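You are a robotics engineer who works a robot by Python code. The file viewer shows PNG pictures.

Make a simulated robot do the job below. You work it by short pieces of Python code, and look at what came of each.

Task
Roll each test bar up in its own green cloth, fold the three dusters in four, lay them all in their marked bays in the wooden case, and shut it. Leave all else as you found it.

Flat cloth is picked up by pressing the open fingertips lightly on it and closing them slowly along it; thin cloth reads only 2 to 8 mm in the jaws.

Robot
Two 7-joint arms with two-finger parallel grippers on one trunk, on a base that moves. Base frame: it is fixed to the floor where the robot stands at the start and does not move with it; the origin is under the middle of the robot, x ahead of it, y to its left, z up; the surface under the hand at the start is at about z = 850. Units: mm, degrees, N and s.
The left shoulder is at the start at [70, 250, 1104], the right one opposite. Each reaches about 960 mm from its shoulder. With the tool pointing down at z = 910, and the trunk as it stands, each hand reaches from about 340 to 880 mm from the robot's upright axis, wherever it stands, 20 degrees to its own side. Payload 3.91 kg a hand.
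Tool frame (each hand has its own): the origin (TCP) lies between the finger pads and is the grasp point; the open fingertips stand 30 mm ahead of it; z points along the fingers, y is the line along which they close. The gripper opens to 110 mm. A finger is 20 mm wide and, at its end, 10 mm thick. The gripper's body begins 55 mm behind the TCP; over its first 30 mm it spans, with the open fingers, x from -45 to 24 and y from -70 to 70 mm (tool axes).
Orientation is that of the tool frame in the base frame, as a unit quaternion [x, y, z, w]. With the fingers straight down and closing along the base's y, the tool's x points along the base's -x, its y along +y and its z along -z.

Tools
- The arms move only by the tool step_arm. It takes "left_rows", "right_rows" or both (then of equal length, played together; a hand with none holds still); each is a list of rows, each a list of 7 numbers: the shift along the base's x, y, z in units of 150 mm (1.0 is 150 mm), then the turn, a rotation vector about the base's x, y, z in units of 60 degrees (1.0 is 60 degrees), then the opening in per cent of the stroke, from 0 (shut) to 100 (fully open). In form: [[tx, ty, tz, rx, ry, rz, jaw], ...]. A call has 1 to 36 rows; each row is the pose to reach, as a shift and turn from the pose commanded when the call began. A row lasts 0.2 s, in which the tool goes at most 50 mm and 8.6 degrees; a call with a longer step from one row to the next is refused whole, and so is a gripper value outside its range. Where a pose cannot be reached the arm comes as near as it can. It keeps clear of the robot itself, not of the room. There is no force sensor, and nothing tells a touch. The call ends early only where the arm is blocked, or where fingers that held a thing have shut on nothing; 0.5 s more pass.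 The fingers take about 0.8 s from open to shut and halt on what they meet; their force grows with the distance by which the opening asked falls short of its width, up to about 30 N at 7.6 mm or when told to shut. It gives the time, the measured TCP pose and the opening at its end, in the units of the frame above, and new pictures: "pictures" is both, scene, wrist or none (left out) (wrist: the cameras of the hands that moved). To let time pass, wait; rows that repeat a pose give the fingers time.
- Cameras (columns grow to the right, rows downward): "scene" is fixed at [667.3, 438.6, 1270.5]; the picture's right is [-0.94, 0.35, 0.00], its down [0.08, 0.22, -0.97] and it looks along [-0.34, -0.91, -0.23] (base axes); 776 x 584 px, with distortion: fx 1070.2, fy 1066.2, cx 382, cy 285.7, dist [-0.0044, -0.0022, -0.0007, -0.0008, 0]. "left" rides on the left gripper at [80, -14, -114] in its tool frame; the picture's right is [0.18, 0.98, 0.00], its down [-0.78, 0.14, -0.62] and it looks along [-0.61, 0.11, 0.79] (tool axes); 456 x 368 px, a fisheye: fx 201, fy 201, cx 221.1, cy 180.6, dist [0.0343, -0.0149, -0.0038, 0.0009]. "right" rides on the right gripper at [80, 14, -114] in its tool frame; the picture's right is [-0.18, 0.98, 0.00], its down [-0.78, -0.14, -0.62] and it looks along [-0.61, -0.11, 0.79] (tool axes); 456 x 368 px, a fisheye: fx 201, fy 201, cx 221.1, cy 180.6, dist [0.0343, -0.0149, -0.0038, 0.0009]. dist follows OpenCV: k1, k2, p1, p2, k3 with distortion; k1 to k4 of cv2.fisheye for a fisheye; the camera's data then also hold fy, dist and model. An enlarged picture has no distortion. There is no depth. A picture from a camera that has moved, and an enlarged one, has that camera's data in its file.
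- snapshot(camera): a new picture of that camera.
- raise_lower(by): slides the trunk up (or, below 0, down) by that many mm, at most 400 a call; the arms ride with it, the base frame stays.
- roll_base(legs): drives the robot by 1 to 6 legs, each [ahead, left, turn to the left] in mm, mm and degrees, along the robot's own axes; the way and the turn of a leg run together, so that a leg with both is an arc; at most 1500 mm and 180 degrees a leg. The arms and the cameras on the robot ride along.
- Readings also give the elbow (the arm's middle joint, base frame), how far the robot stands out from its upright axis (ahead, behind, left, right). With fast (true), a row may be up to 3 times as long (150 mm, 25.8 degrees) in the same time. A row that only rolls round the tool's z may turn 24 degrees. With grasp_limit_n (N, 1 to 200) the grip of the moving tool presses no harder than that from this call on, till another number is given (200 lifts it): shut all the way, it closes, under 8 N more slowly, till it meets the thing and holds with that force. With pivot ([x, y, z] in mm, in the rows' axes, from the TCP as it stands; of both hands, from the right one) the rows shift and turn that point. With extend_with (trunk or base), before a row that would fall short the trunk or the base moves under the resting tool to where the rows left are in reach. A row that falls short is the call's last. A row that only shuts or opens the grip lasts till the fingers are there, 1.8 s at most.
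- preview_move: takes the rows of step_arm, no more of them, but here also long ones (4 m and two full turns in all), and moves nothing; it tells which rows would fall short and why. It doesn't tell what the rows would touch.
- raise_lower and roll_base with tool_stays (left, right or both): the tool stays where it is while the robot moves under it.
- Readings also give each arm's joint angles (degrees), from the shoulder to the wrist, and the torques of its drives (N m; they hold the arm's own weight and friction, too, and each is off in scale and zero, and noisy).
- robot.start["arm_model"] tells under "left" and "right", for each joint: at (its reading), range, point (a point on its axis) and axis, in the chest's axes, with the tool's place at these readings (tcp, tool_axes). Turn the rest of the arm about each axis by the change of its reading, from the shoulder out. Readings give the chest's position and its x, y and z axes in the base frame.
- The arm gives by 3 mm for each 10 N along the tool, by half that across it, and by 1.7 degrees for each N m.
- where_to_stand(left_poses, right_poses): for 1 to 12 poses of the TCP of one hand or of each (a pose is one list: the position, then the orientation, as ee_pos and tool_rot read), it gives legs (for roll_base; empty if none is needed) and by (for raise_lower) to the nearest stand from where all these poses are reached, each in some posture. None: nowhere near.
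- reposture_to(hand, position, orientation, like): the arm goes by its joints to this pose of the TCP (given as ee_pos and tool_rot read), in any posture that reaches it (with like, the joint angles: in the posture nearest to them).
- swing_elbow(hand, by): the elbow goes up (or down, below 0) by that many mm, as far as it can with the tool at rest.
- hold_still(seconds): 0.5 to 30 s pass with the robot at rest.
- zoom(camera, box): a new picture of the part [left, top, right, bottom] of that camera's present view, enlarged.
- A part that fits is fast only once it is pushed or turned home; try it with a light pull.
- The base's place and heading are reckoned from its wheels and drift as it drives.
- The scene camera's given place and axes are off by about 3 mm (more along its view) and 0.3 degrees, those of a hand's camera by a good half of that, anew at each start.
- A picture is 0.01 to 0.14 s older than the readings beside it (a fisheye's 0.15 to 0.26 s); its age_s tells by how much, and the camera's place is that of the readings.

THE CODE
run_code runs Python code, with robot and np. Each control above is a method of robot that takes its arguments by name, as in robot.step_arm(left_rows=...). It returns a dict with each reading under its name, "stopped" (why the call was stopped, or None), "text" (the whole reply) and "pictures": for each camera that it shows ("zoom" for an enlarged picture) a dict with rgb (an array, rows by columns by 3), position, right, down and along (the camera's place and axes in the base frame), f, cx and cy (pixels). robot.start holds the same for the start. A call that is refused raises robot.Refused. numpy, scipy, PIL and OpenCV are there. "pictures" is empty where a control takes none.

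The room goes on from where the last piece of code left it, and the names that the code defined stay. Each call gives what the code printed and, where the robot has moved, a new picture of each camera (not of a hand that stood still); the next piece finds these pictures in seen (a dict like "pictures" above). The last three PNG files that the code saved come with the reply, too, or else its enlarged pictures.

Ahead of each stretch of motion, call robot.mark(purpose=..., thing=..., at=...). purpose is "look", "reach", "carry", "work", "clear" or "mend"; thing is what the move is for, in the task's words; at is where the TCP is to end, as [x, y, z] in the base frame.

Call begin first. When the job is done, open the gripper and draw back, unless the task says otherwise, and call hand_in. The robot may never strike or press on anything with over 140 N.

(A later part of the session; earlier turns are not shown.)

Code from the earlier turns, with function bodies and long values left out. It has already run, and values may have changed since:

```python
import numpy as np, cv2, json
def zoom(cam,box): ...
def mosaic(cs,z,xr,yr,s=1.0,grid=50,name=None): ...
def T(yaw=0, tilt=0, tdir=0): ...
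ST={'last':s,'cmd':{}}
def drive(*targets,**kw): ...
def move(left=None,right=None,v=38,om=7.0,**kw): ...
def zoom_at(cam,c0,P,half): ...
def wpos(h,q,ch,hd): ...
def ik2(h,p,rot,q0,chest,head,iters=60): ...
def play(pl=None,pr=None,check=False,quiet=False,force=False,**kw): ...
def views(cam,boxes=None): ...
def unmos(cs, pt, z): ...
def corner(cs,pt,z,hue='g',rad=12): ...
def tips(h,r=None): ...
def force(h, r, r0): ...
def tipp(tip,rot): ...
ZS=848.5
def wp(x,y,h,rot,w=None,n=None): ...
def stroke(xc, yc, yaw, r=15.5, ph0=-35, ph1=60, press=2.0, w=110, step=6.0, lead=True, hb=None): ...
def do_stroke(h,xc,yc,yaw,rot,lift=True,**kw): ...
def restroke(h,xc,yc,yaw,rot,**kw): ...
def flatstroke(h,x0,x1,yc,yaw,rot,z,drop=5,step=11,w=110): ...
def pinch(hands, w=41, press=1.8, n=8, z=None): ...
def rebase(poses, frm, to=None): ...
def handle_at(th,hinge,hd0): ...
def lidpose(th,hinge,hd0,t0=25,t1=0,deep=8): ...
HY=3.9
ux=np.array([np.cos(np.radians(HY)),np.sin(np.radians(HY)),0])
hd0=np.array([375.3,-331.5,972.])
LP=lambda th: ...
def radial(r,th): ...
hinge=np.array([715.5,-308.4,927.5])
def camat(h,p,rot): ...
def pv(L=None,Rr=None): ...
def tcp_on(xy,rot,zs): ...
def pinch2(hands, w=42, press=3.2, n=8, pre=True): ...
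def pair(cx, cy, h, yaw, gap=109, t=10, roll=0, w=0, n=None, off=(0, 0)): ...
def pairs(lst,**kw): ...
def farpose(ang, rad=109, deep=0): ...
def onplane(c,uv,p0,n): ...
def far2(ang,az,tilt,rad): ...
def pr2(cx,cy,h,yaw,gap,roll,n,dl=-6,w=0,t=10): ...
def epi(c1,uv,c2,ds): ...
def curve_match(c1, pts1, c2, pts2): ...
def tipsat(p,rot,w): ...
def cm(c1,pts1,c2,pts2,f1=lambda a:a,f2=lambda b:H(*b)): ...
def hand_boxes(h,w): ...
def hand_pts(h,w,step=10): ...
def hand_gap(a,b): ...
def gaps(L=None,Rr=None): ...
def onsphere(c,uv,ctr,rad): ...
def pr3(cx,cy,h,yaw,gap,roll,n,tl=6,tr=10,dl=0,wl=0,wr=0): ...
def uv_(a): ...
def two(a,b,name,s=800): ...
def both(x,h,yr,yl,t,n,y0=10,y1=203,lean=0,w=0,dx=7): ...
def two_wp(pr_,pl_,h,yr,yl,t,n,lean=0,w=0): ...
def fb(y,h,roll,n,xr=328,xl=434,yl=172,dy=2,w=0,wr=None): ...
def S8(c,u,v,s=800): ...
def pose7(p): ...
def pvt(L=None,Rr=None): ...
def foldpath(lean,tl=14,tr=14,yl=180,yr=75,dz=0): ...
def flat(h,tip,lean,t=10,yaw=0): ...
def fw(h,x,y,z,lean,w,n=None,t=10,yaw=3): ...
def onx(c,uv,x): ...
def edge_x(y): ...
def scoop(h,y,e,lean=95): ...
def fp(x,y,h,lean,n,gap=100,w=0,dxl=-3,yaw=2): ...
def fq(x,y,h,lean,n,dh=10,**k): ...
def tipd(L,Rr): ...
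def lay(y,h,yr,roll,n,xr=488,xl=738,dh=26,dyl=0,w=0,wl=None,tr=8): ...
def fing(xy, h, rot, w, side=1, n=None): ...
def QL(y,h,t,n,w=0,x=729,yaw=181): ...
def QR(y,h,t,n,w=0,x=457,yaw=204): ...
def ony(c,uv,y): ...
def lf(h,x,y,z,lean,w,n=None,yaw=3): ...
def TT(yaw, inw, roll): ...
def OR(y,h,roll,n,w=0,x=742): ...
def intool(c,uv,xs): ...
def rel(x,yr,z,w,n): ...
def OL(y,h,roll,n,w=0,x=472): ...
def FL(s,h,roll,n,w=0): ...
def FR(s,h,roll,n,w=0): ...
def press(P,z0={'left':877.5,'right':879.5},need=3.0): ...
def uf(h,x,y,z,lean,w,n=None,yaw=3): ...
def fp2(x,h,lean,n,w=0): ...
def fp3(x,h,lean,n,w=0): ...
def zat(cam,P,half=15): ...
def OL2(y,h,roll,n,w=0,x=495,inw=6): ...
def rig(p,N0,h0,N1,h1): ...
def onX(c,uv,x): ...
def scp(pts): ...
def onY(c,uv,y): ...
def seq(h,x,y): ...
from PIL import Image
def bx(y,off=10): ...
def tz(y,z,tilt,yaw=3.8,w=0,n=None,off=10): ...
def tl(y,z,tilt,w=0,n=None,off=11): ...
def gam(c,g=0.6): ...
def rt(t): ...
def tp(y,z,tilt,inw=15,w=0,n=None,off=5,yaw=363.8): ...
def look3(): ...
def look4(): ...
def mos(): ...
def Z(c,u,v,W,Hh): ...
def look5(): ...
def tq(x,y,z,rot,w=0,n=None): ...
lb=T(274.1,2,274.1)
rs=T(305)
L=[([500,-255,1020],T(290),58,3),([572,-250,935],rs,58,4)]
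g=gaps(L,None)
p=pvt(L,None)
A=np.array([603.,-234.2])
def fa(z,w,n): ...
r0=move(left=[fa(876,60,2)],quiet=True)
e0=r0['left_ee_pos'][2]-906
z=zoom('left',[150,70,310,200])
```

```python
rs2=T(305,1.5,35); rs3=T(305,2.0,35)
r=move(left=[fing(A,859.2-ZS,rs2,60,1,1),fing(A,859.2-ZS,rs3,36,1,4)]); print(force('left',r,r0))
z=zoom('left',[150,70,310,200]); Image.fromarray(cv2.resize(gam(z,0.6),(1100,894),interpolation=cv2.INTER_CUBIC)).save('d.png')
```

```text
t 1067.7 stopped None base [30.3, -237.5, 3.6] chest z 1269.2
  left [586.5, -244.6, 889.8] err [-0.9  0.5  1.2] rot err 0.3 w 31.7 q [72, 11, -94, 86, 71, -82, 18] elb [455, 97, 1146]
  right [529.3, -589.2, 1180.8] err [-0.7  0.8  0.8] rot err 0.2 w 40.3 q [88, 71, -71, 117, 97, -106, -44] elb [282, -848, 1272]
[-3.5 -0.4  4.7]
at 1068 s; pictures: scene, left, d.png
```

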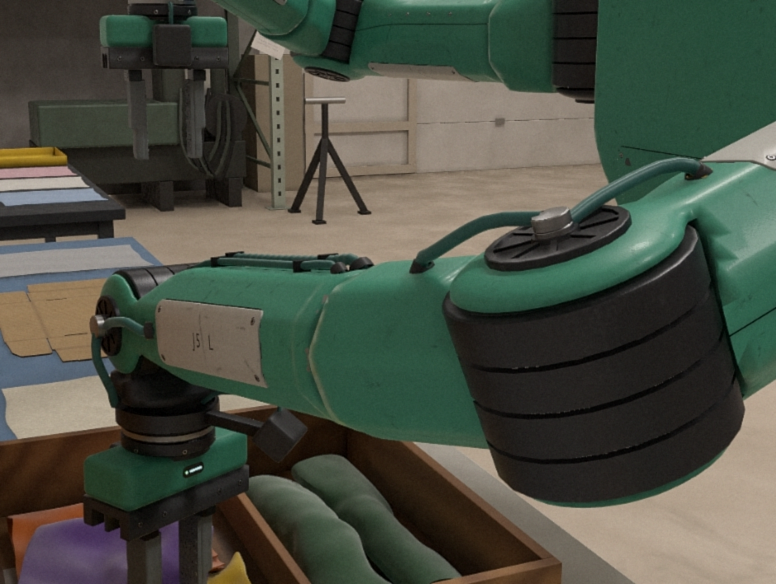

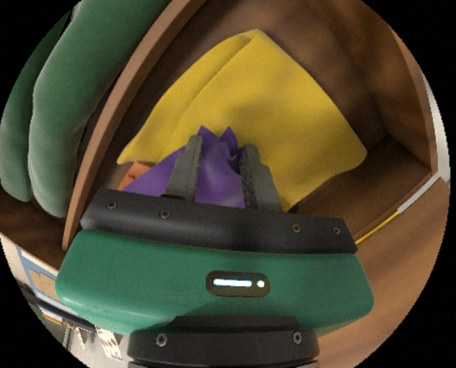

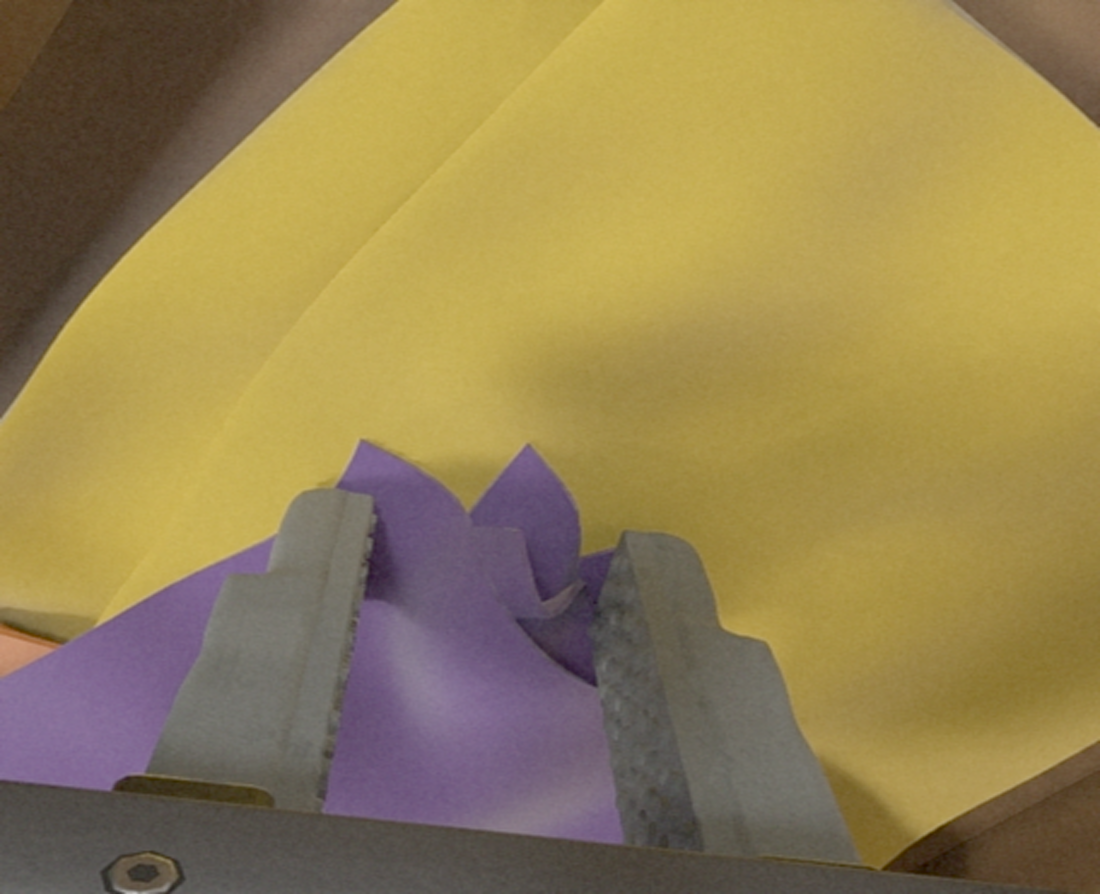

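```python
robot.mark(purpose='clear',thing='purple duster',at=[560,-250,1040])
r=move(left=[fing(A,880-ZS,rs3,36,1,2),([575,-255,1010],rs,40,3)],quiet=True)
V=views('left',[[150,40,310,200],[110,100,230,210],[220,100,340,210]])
mosaic(V,864,(500,720),(-420,-180),4,50,'a.png')
im=np.array(Image.open('a.png')); Image.fromarray((255*(im/255.)**0.7).astype(np.uint8)).save('a.png')
zs=zoom('scene',[0,470,280,584]); Image.fromarray(cv2.resize(gam(zs,0.6),(997,750),interpolation=cv2.INTER_CUBIC)).save('d.png')
```

```text
at 1069 s; pictures: scene, left, a.png, d.png
```

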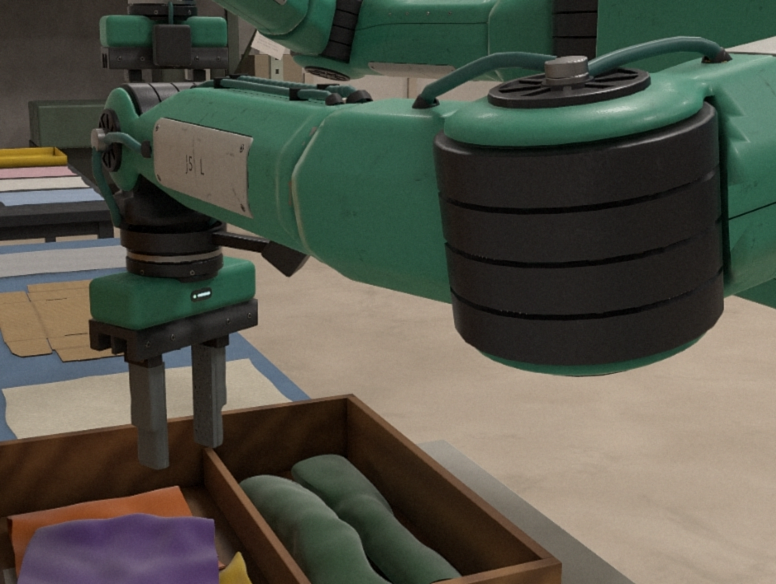

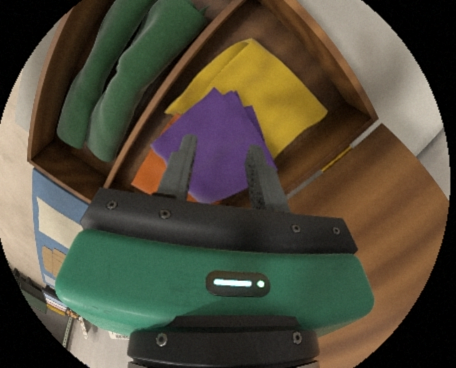

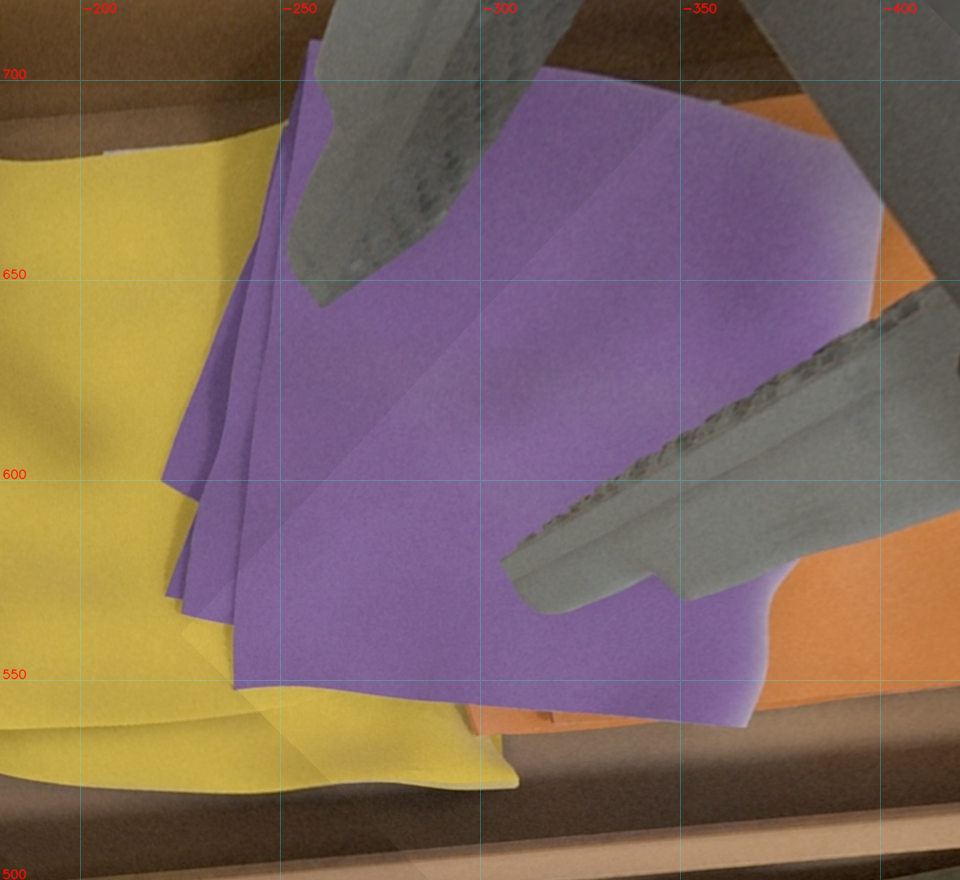

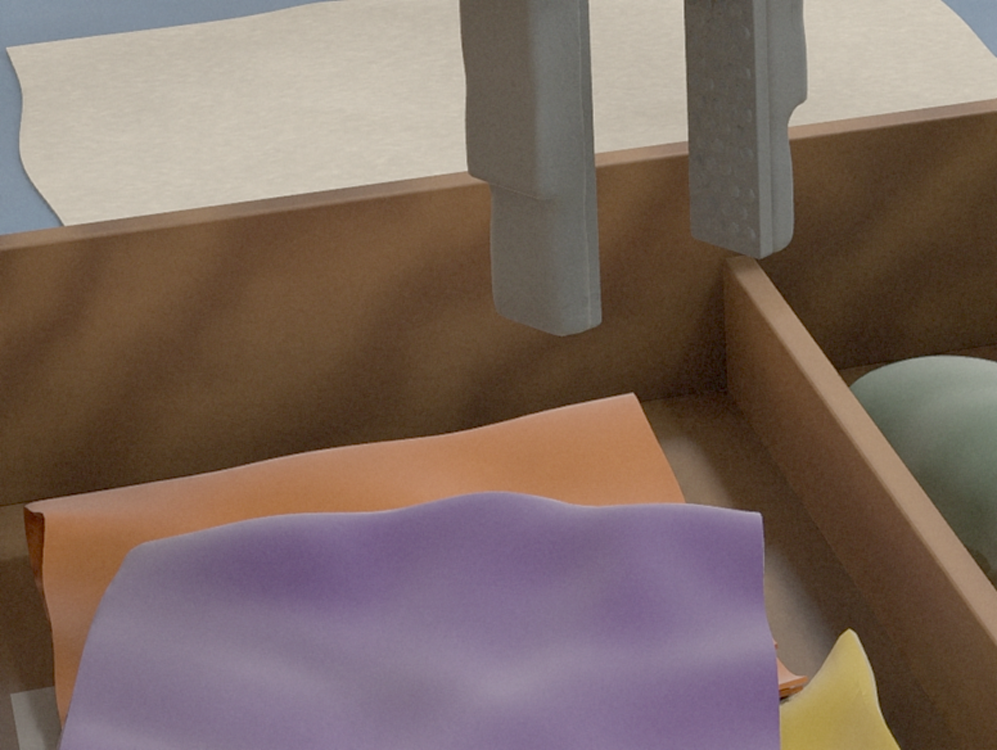

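```python
print(hinge,hd0,HY,ux)
hinge_old,hd0_old=hinge.copy(),hd0.copy()
dl=np.array([11.5,16,0]); hinge=hinge_old+dl; hd0=hd0_old+dl
for th in (102.5,90,60,30,0): print(th,LP(th)[0].round(0),handle_at(th,hinge,hd0).round(0))
p0,r0_=LP(102.5)
app=[([620,-450,1340],T(94),40,None),([757,-275,1362],r0_,36,None),(p0+[-10,0,79],r0_,36,None),(p0,r0_,36,None)]
arc=[(*LP(t),0,None) for t in (95,85,70,55,40,25,12,0)]
print(pvt(None,app)); print(pvt(None,app+arc))
poses=[list(p)+list(r.as_quat()) for p,r,_,_ in app[1:]+arc[::2]+arc[-1:]]
print(robot.where_to_stand(right_poses=[[float(x) for x in q] for q in poses])['text'])
```

```text
[ 715.5 -308.4  927.5] [ 375.3 -331.5  972. ] 3.9 [0.99768428 0.06801529 0.        ]
102.5 [ 846. -284. 1266.] [ 844. -284. 1251.]
90 [ 773. -289. 1283.] [ 771. -289. 1268.]
60 [ 599. -301. 1260.] [ 595. -301. 1245.]
30 [ 460. -311. 1151.] [ 455. -311. 1137.]
0 [ 393. -315.  986.] [ 387. -316.  972.]
right hand would fall short: row 14, 15, 16, 17, 18, 19 (row 14: joint 6 at its end (1 is at the shoulder); short by 15.0 mm and 0.0 degrees; no clear
right hand would fall short: row 7, 8, 9, 10, 15, 16, 17, 18, 19, 20 (row 7: joint 6 at its end (1 is at the shoulder); short by 13.0 mm and 0.0 degre
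legs: [[150.0, 75.0, 0.0]]
by: 200.0
at 1069 s; pictures: scene
```

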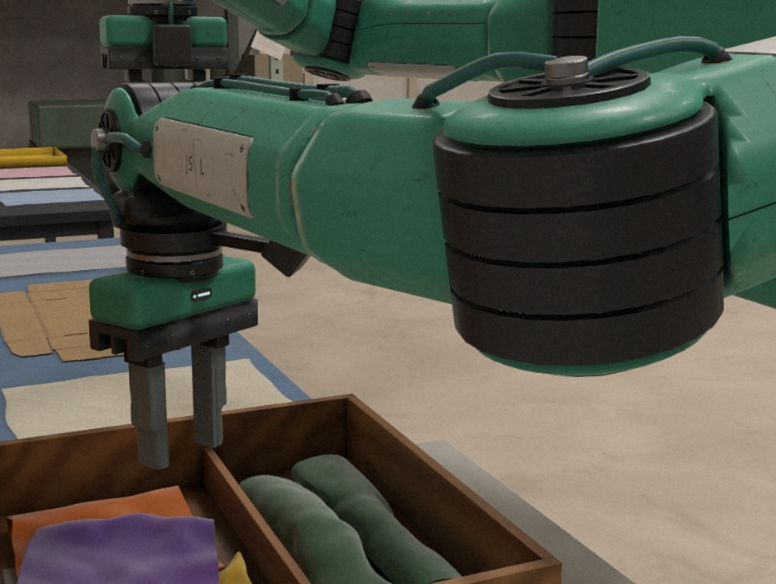

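```python
def shifted(W,s): return [(np.array(p)-s,r,w,n) for p,r,w,n in W]
app=[([620,-400,1330],T(94),40,None),([757,-275,1355],r0_,36,None),(p0+[-10,0,72],r0_,36,None),(p0,r0_,36,None)]
for s in [(35,187,0),(35,187,80),(35,187,150),(35,100,80),(35,100,150),(35,100,220),(35,0,150),(35,0,220),(0,187,150)]:
    s=np.array(s,float)
    print(s,pvt(None,shifted(app,s))[:110],'|',pvt(None,shifted(app+arc,s))[:110])
```

```text
[ 35. 187.   0.] OK | OK
[ 35. 187.  80.] OK | OK
[ 35. 187. 150.] OK | OK
[ 35. 100.  80.] OK | OK
[ 35. 100. 150.] OK | OK
[ 35. 100. 220.] OK | OK
[ 35.   0. 150.] OK | right hand would fall short: row 12, 13, 14, 15, 16, 17, 18, 19 (row 12: the arm would meet the other arm; sho
[ 35.   0. 220.] OK | right hand would fall short: row 12, 13, 14, 15, 16, 17, 18, 19 (row 12: the arm would meet the other arm; sho
[  0. 187. 150.] OK | OK
at 1069 s; pictures: scene
```

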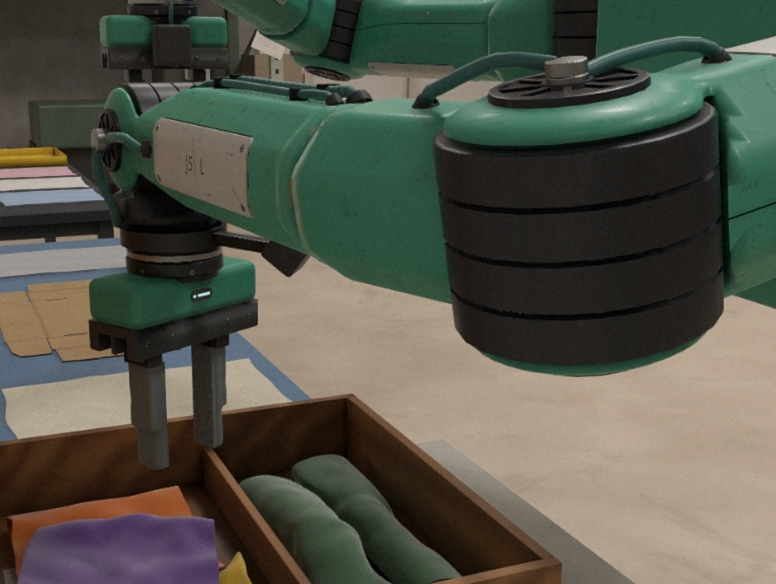

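```python
robot.mark(purpose='reach',thing='handle of the case lid',at=[846,-284,1266])
L=[([540,-200,1060],T(312),50,2),([410,-20,1100],T(345),70,6)]
Rr=[([575,-590,1320],T(94),36,8)]
g=gaps(L,Rr); p=pvt(L,Rr); print(min(g),p)
if min(g)>20 and p=='OK':
    r=move(left=L,right=Rr,quiet=True)
    r=drive((62,-55,3.6))
    Rr=[([757,-275,1355],r0_,36,None)]
    p=pvt(None,Rr); print(p)
    if p=='OK':
        r=move(right=Rr)
```

```text
251 OK
t 1073.5 stopped None base [63.4, -62.6, 3.4] chest z 1268.9
  left [442.6, 161.3, 1099.6] err [0. 0. 0.] rot err 0.0 w 69.9 q [83, 54, -78, 136, 92, -97, 64] elb [349, 517, 1244]
  right [608.6, -409.6, 1321.1] err [0. 0. 0.] rot err 0.0 w 37.2 q [115, 62, -85, 100, 107, -114, -48] elb [356, -636, 1358]
OK
t 1075.2 stopped None base [63.4, -62.8, 3.4] chest z 1269.7
  left [442.8, 161.7, 1099.4] err [ 0.2  0.4 -0.2] rot err 0.1 w 69.9 q [83, 54, -78, 136, 92, -97, 64] elb [349, 517, 1245]
  right [756.6, -273.9, 1354.9] err [-0.4  1.1 -0.1] rot err 0.2 w 37.2 q [121, 28, -106, 59, 118, -110, -59] elb [469, -457, 1454]
at 1075 s; pictures: scene, right, left
```

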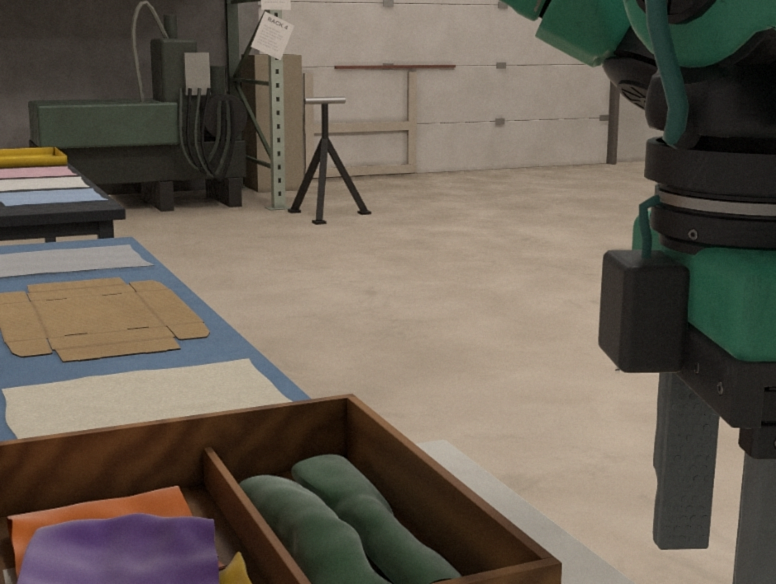

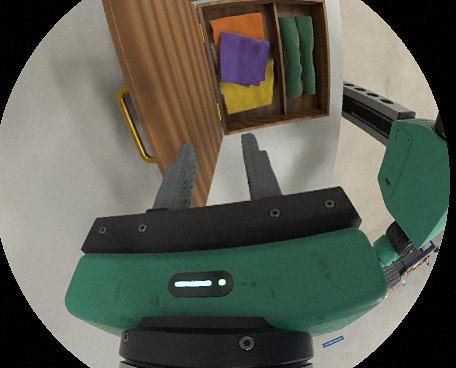

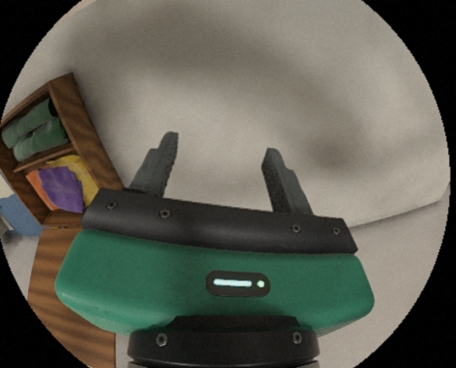

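```python
V=views('right',[[180,0,340,140],[180,0,260,70],[190,70,270,140],[270,60,350,140],[270,0,340,70]])
mosaic(V,920,(320,760),(-540,-70),1.8,50,'a.png')
V2=views('right',[[95,70,195,180]])
mosaic(V2,1251,(780,890),(-380,-180),4.2,10,'b.png')
a_=np.array(Image.open('a.png')); b_=np.array(Image.open('b.png')); W=max(a_.shape[1],b_.shape[1])
Image.fromarray(np.vstack([np.pad(b_,((0,0),(0,W-b_.shape[1]),(0,0))),np.pad(a_,((0,0),(0,W-a_.shape[1]),(0,0)))])).save('a.png')
print(V2[0]['position'])
```

```text
[ 763.3 -355.  1469. ]
at 1075 s; pictures: b.png, a.png
```

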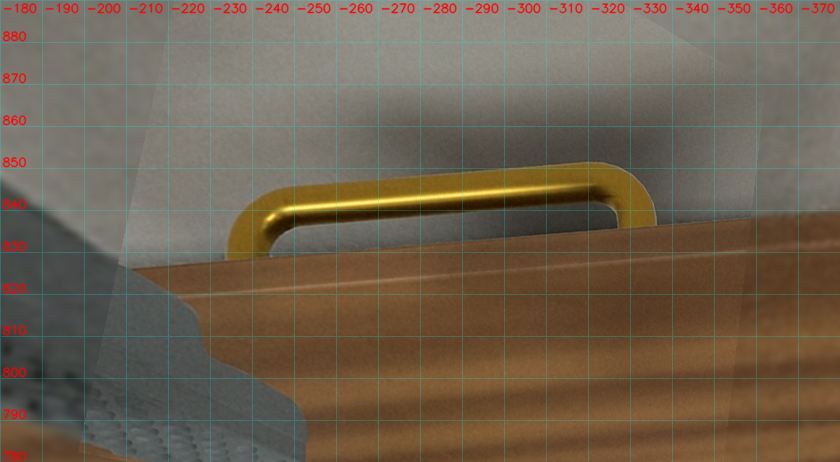

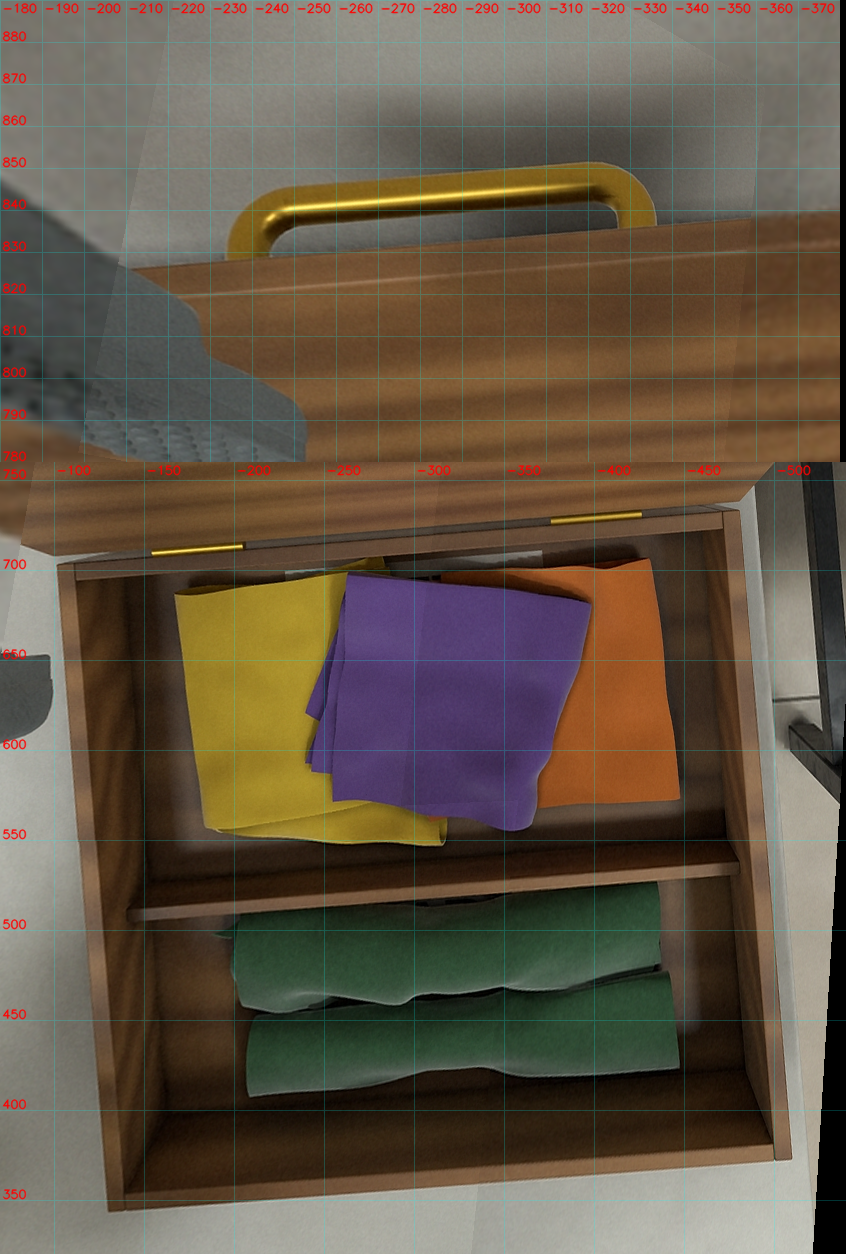

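```python
r3=T(93.9,4,183.9)
Rr=[([815,-281,1345],r3,24,2),([847,-284.5,1330],r3,23,2),([848,-285,1296],T(93.9,6,183.9),23,2),(p0+[1,-1,0],r0_,23,2)]
p=pvt(None,Rr); print(p)
if p=='OK':
    r=move(right=Rr[:2],quiet=True); rD=r
    z=zoom('right',[160,70,300,210]); Image.fromarray(cv2.resize(gam(z,0.7),(800,800),interpolation=cv2.INTER_CUBIC)).save('d.png')
    c=robot.snapshot(camera='right')['pictures']['right']
    mosaic([c,z],1251,(800,890),(-360,-210),5,10,'a.png')
```

```text
OK
at 1077 s; pictures: scene, right, d.png, a.png
```

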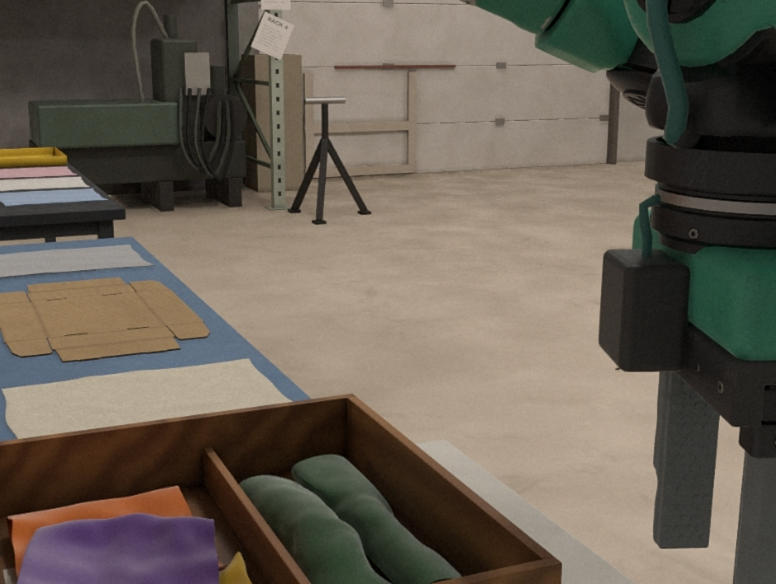

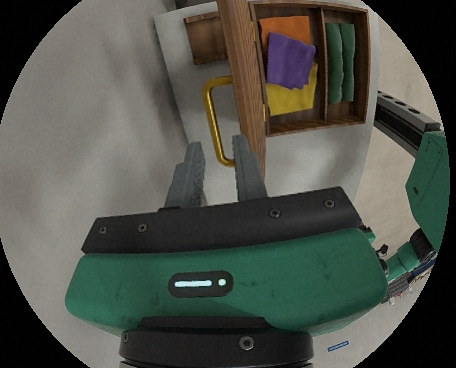

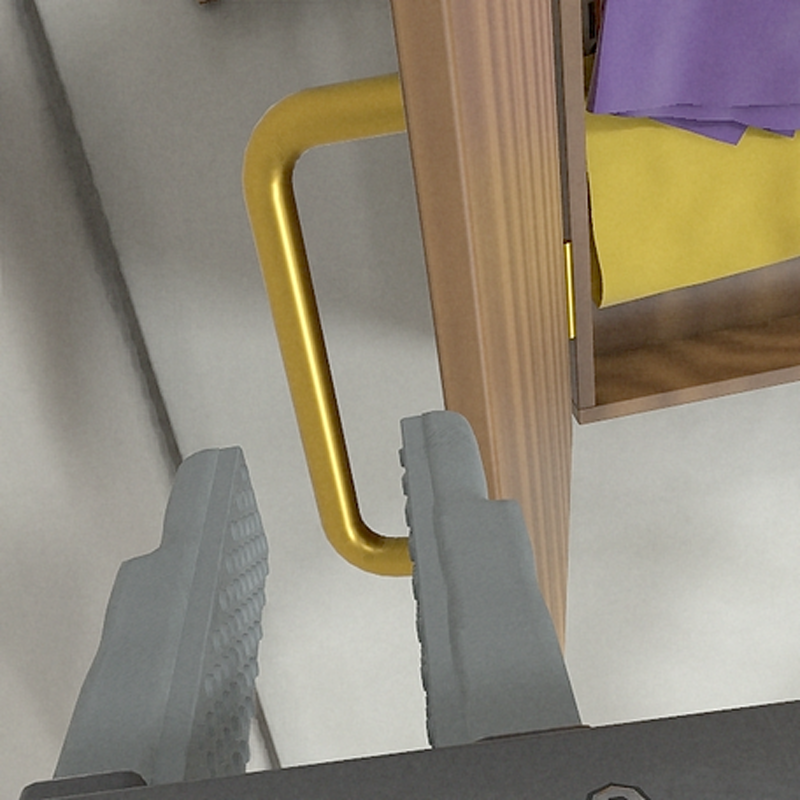

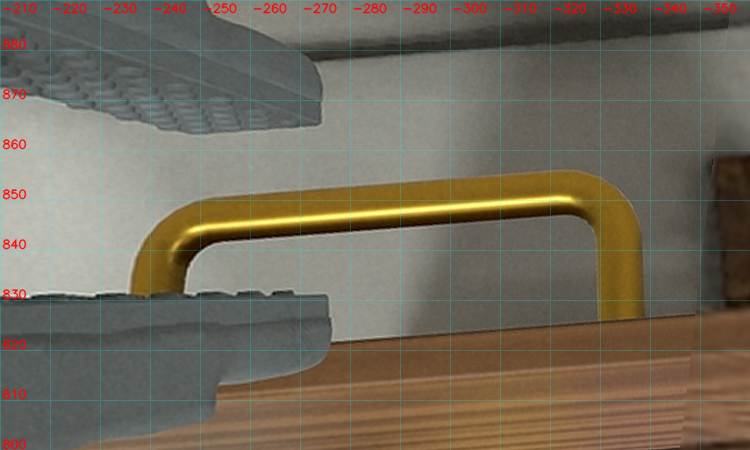

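```python
zc=zoom('right',[235,20,295,135])
for nm,VV in (('a.png',V),('b.png',[zc])):
    mosaic(VV,924,(690,750),(-450,-130),4,10,nm)
Image.fromarray(np.vstack([np.array(Image.open('a.png')),np.array(Image.open('b.png'))])).save('a.png')
print(V[0]['position'],zc['position'])
```

```text
[ 763.3 -355.  1469. ] [ 846.9 -365.5 1444.1]
at 1077 s; pictures: b.png, a.png
```

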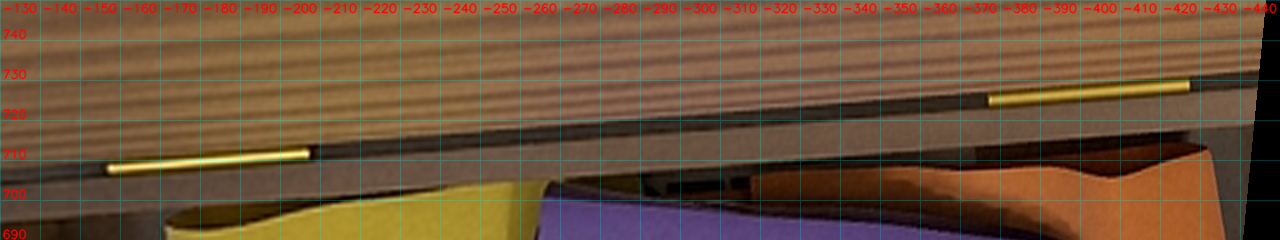

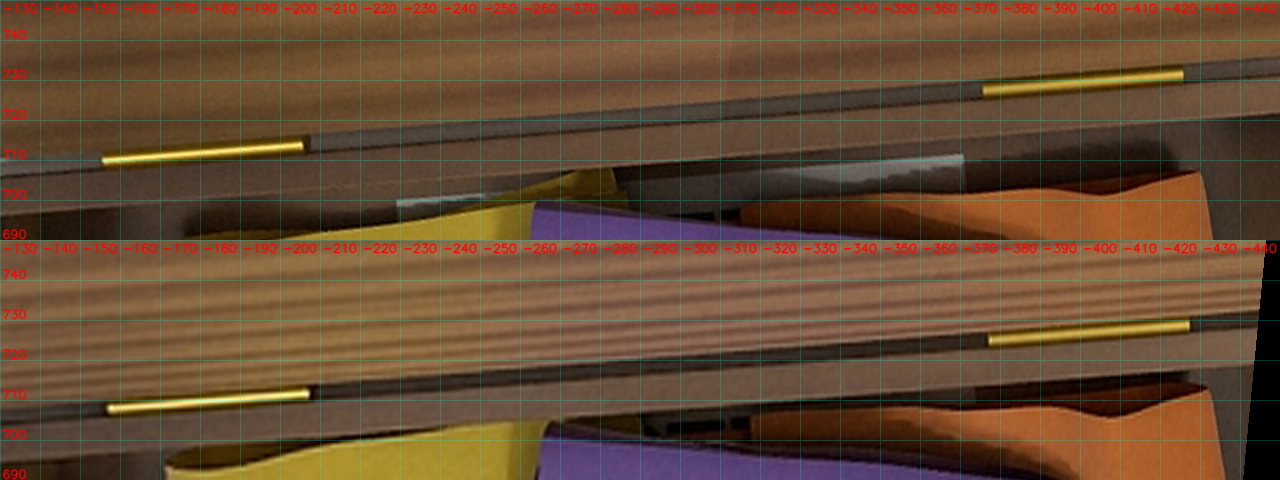

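```python
HY=4.3; ux=np.array([np.cos(np.radians(HY)),np.sin(np.radians(HY)),0])
hinge=np.array([721.7,-290.8,925.]); Ho=np.array([848.8,-282.0,1238.]); TH=105.2
hd0=handle_at(-TH,hinge,Ho); print(hd0.round(1),handle_at(TH,hinge,hd0).round(1))
p0,r0_=LP(TH); print(p0.round(1))
off=np.array([0.4,-1.0,0])
Rr=[([851,-283.5,1290],T(94.3,7,184.3),23,2),(p0+off+[0.8,0,0],r0_,23,2),(p0+off,r0_,0,2),(p0+off,r0_,0,1)]
arc=[(LP(t)[0]+off,LP(t)[1],0,None) for t in (100,90,78,66,54,42,30,20,11,4)]
print(pvt(None,Rr),pvt(None,Rr+arc),min(gaps(None,Rr+arc)))
if pvt(None,Rr+arc)=='OK':
    r=move(right=Rr); print(force('right',r,rD)); rE=r
    z=zoom('right',[160,70,300,210]); Image.fromarray(cv2.resize(gam(z,0.7),(800,800),interpolation=cv2.INTER_CUBIC)).save('d.png')
```

```text
[ 387.2 -316.7  965.9] [ 848.8 -282.  1238. ]
[ 850.9 -281.8 1252.9]
OK OK 351
t 1079.5 stopped None base [63.4, -62.8, 3.4] chest z 1269.3
  left [442.4, 161.7, 1099.5] err [-0.2  0.4 -0.1] rot err 0.1 w 69.9 q [83, 54, -78, 136, 92, -97, 64] elb [349, 517, 1245]
  right [850.9, -283.1, 1252.7] err [-0.4 -0.3 -0.2] rot err 0.4 w 9.7 q [108, 17, -108, 35, 112, -106, -74] elb [521, -385, 1387]
[-3.5 -1.   1.1]
at 1080 s; pictures: scene, right, d.png
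```

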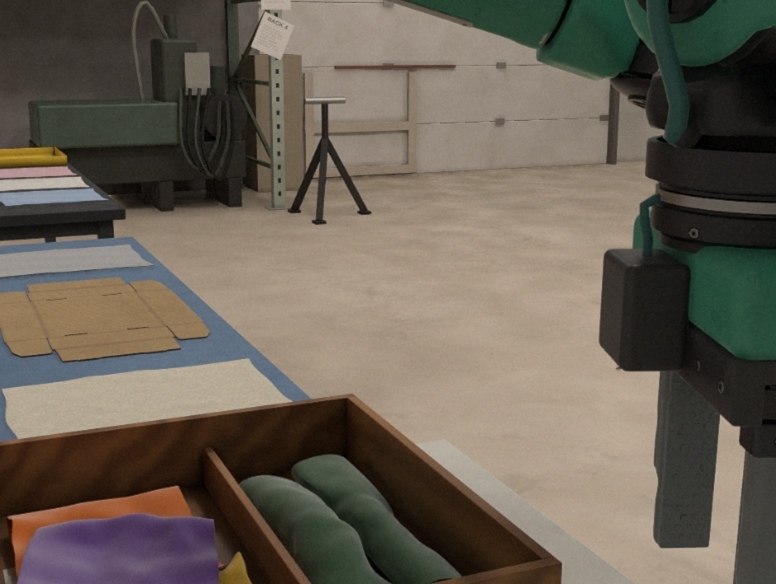

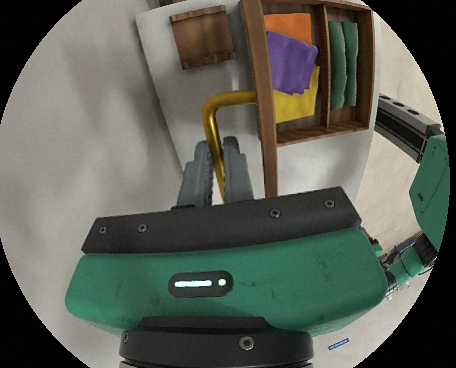

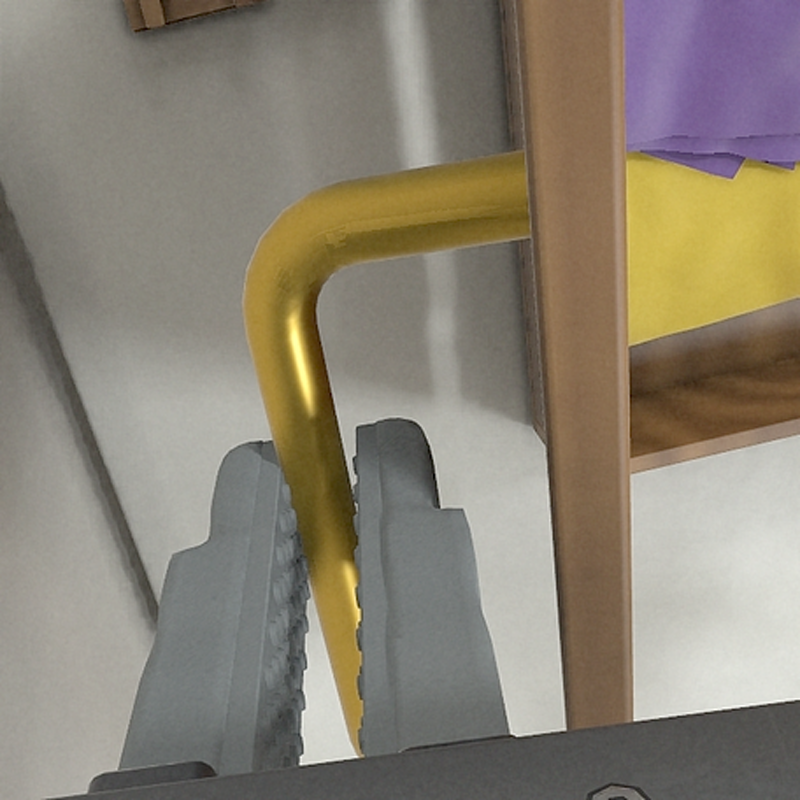

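```python
robot.mark(purpose='work',thing='shut the case lid',at=[float(x) for x in LP(0)[0].round(0)])
arc1=[(LP(t)[0]+off,LP(t)[1],0,n) for t,n in ((100,2),(90,2),(78,2),(66,2),(54,2))]
r=move(right=arc1); e=np.array(r['right_ee_pos'])-ST['cmd']['right'][0]
if np.abs(e).max()<4:
    arc2=[(LP(t)[0]+off,LP(t)[1],0,n) for t,n in ((42,2),(30,2),(20,2),(11,2),(4,2))]
    r=move(right=arc2); rF=r
zs=zoom('scene',[300,380,620,584]); Image.fromarray(cv2.resize(gam(zs,0.7),(1000,int(1000*zs['rgb'].shape[0]/zs['rgb'].shape[1])),interpolation=cv2.INTER_CUBIC)).save('d.png')
```

```text
t 1082.0 stopped None base [63.4, -62.8, 3.4] chest z 1268.9
  left [443.3, 159.5, 1099.5] err [ 0.7 -1.8 -0.1] rot err 0.1 w 69.9 q [83, 54, -78, 136, 92, -97, 64] elb [349, 517, 1244]
  right [560.7, -307.2, 1233.3] err [-1.6 -2.6 -1.6] rot err 0.2 w 9.7 q [122, 53, -108, 109, 122, -100, -36] elb [384, -600, 1402]
t 1084.4 stopped None base [63.5, -62.8, 3.4] chest z 1271.8
  left [443.8, 159.6, 1099.0] err [ 1.2 -1.7 -0.6] rot err 0.2 w 69.9 q [83, 54, -79, 136, 91, -97, 64] elb [349, 517, 1246]
  right [397.3, -319.5, 1001.7] err [-0.1 -2.5 -1.2] rot err 0.4 w 9.7 q [103, 63, -124, 134, 101, -80, -25] elb [362, -642, 1306]
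at 1084 s; pictures: scene, right, d.png
```

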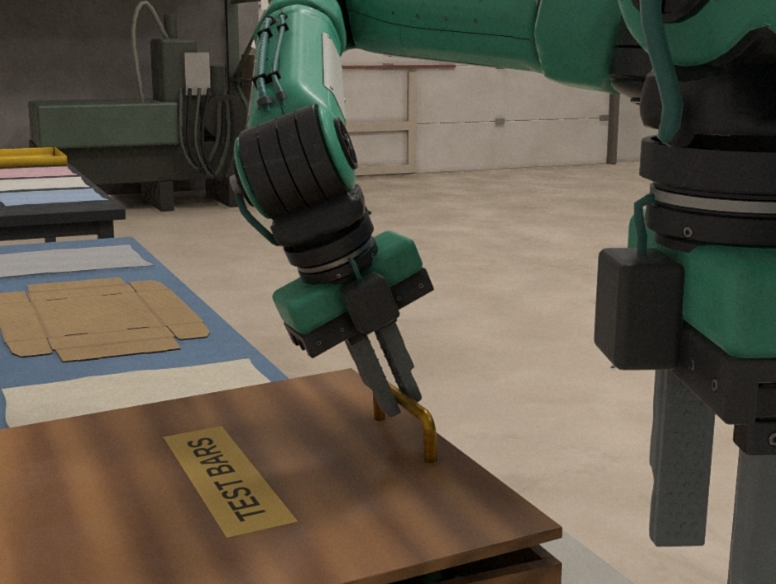

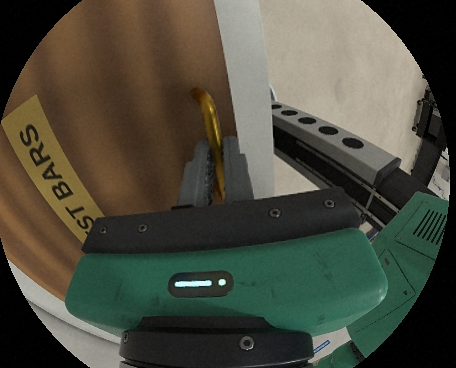

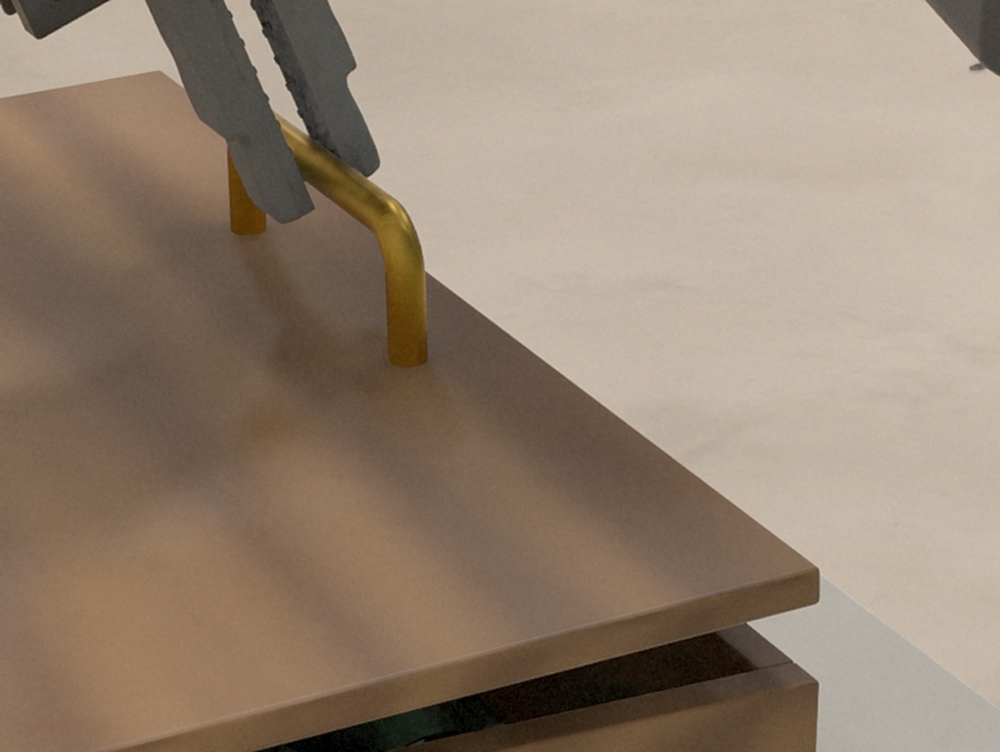

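```python
r=move(right=[(LP(2)[0]+off+[0,-1,0],LP(2)[1],0,1),(LP(0.5)[0]+off+[0,-1,0],LP(0.5)[1],0,2)]); print(force('right',r,rF))
zs=zoom('scene',[440,490,580,584]); Image.fromarray(cv2.resize(gam(zs,0.6),(1000,int(1000*zs['rgb'].shape[0]/zs['rgb'].shape[1])),interpolation=cv2.INTER_CUBIC)).save('d.png')
```

```text
t 1085.2 stopped None base [63.5, -62.8, 3.4] chest z 1272.0
  left [442.7, 160.4, 1099.7] err [ 0.1 -0.9  0.1] rot err 0.1 w 69.9 q [83, 54, -79, 136, 91, -97, 64] elb [349, 517, 1246]
  right [395.4, -319.6, 986.7] err [ 1.1 -1.4  4.3] rot err 0.5 w 9.7 q [101, 62, -124, 134, 100, -78, -26] elb [366, -640, 1299]
[ 2.7  2.1 15.6]
at 1085 s; pictures: scene, right, d.png
```

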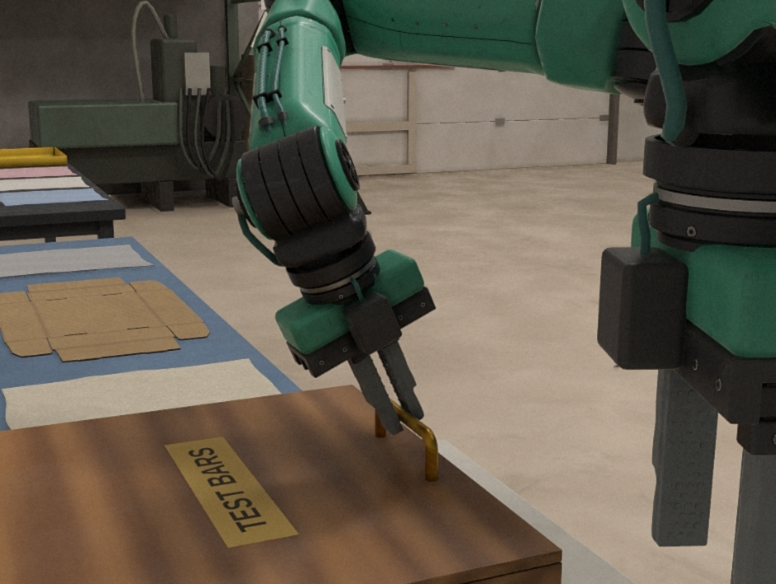

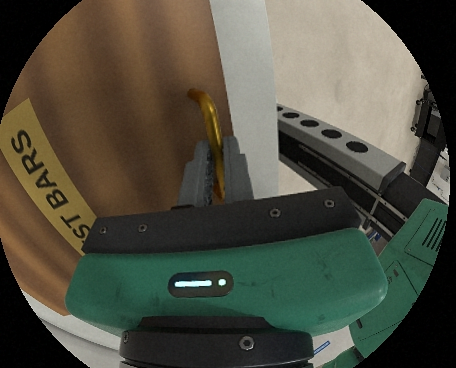

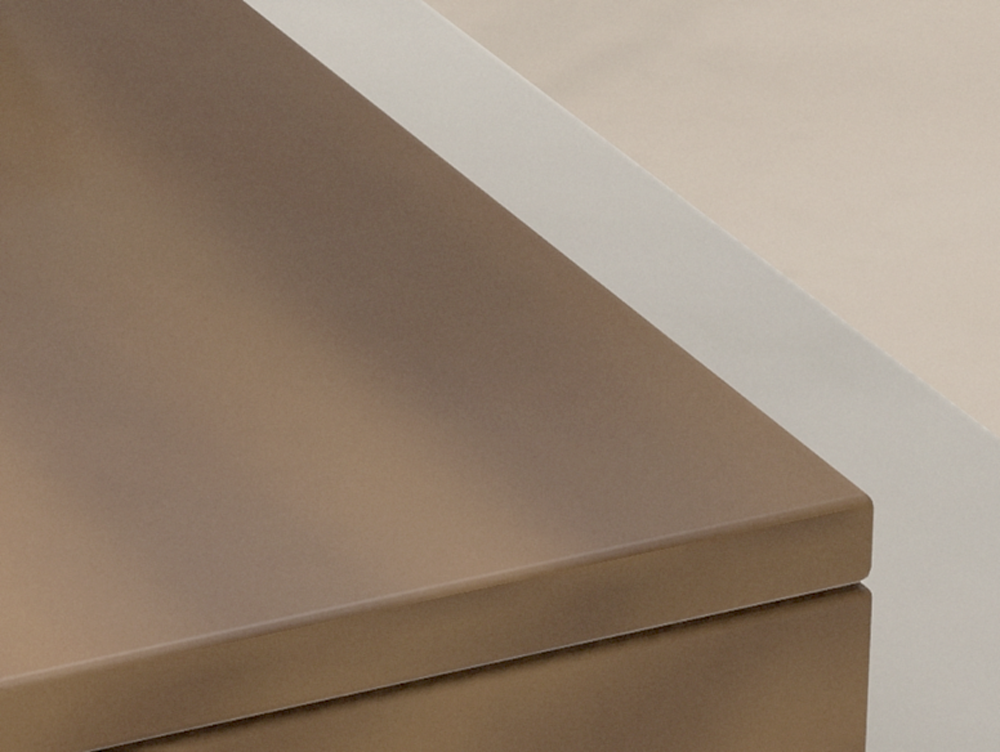

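```python
robot.mark(purpose='clear',thing='handle of the case lid',at=[430,-400,1130])
pe,re=LP(1.1); pe=pe+off+[0.5,-1.5,0]; ax=re.apply([0,0,1])
Rr=[(pe,re,22,2),(pe-2*ax,re,32,1),(pe-45*ax,re,40,2),([435,-370,1100],T(94,10,184),80,3),([440,-420,1150],T(90,0,184),108,3)]
g=gaps(None,Rr); p=pvt(None,Rr); print(min(g),p)
if min(g)>20 and p=='OK':
    r=move(right=Rr)
    zs=zoom('scene',[440,490,580,584]); zl=zoom('left',[0,50,130,240])
    Image.fromarray(np.hstack([cv2.resize(gam(zs,0.6),(930,700),interpolation=cv2.INTER_CUBIC),cv2.resize(gam(zl,0.6),(700,700),interpolation=cv2.INTER_CUBIC)])).save('d.png')
```

```text
355 OK
t 1088.4 stopped None base [63.4, -62.8, 3.4] chest z 1269.2
  left [443.0, 160.3, 1099.7] err [ 0.4 -1.   0.1] rot err 0.1 w 69.9 q [83, 53, -78, 136, 92, -97, 64] elb [350, 517, 1244]
  right [440.2, -420.5, 1149.7] err [ 0.2 -0.5 -0.3] rot err 0.2 w 107.7 q [124, 88, -110, 137, 101, -98, -36] elb [204, -702, 1284]
at 1088 s; pictures: scene, right, d.png
```

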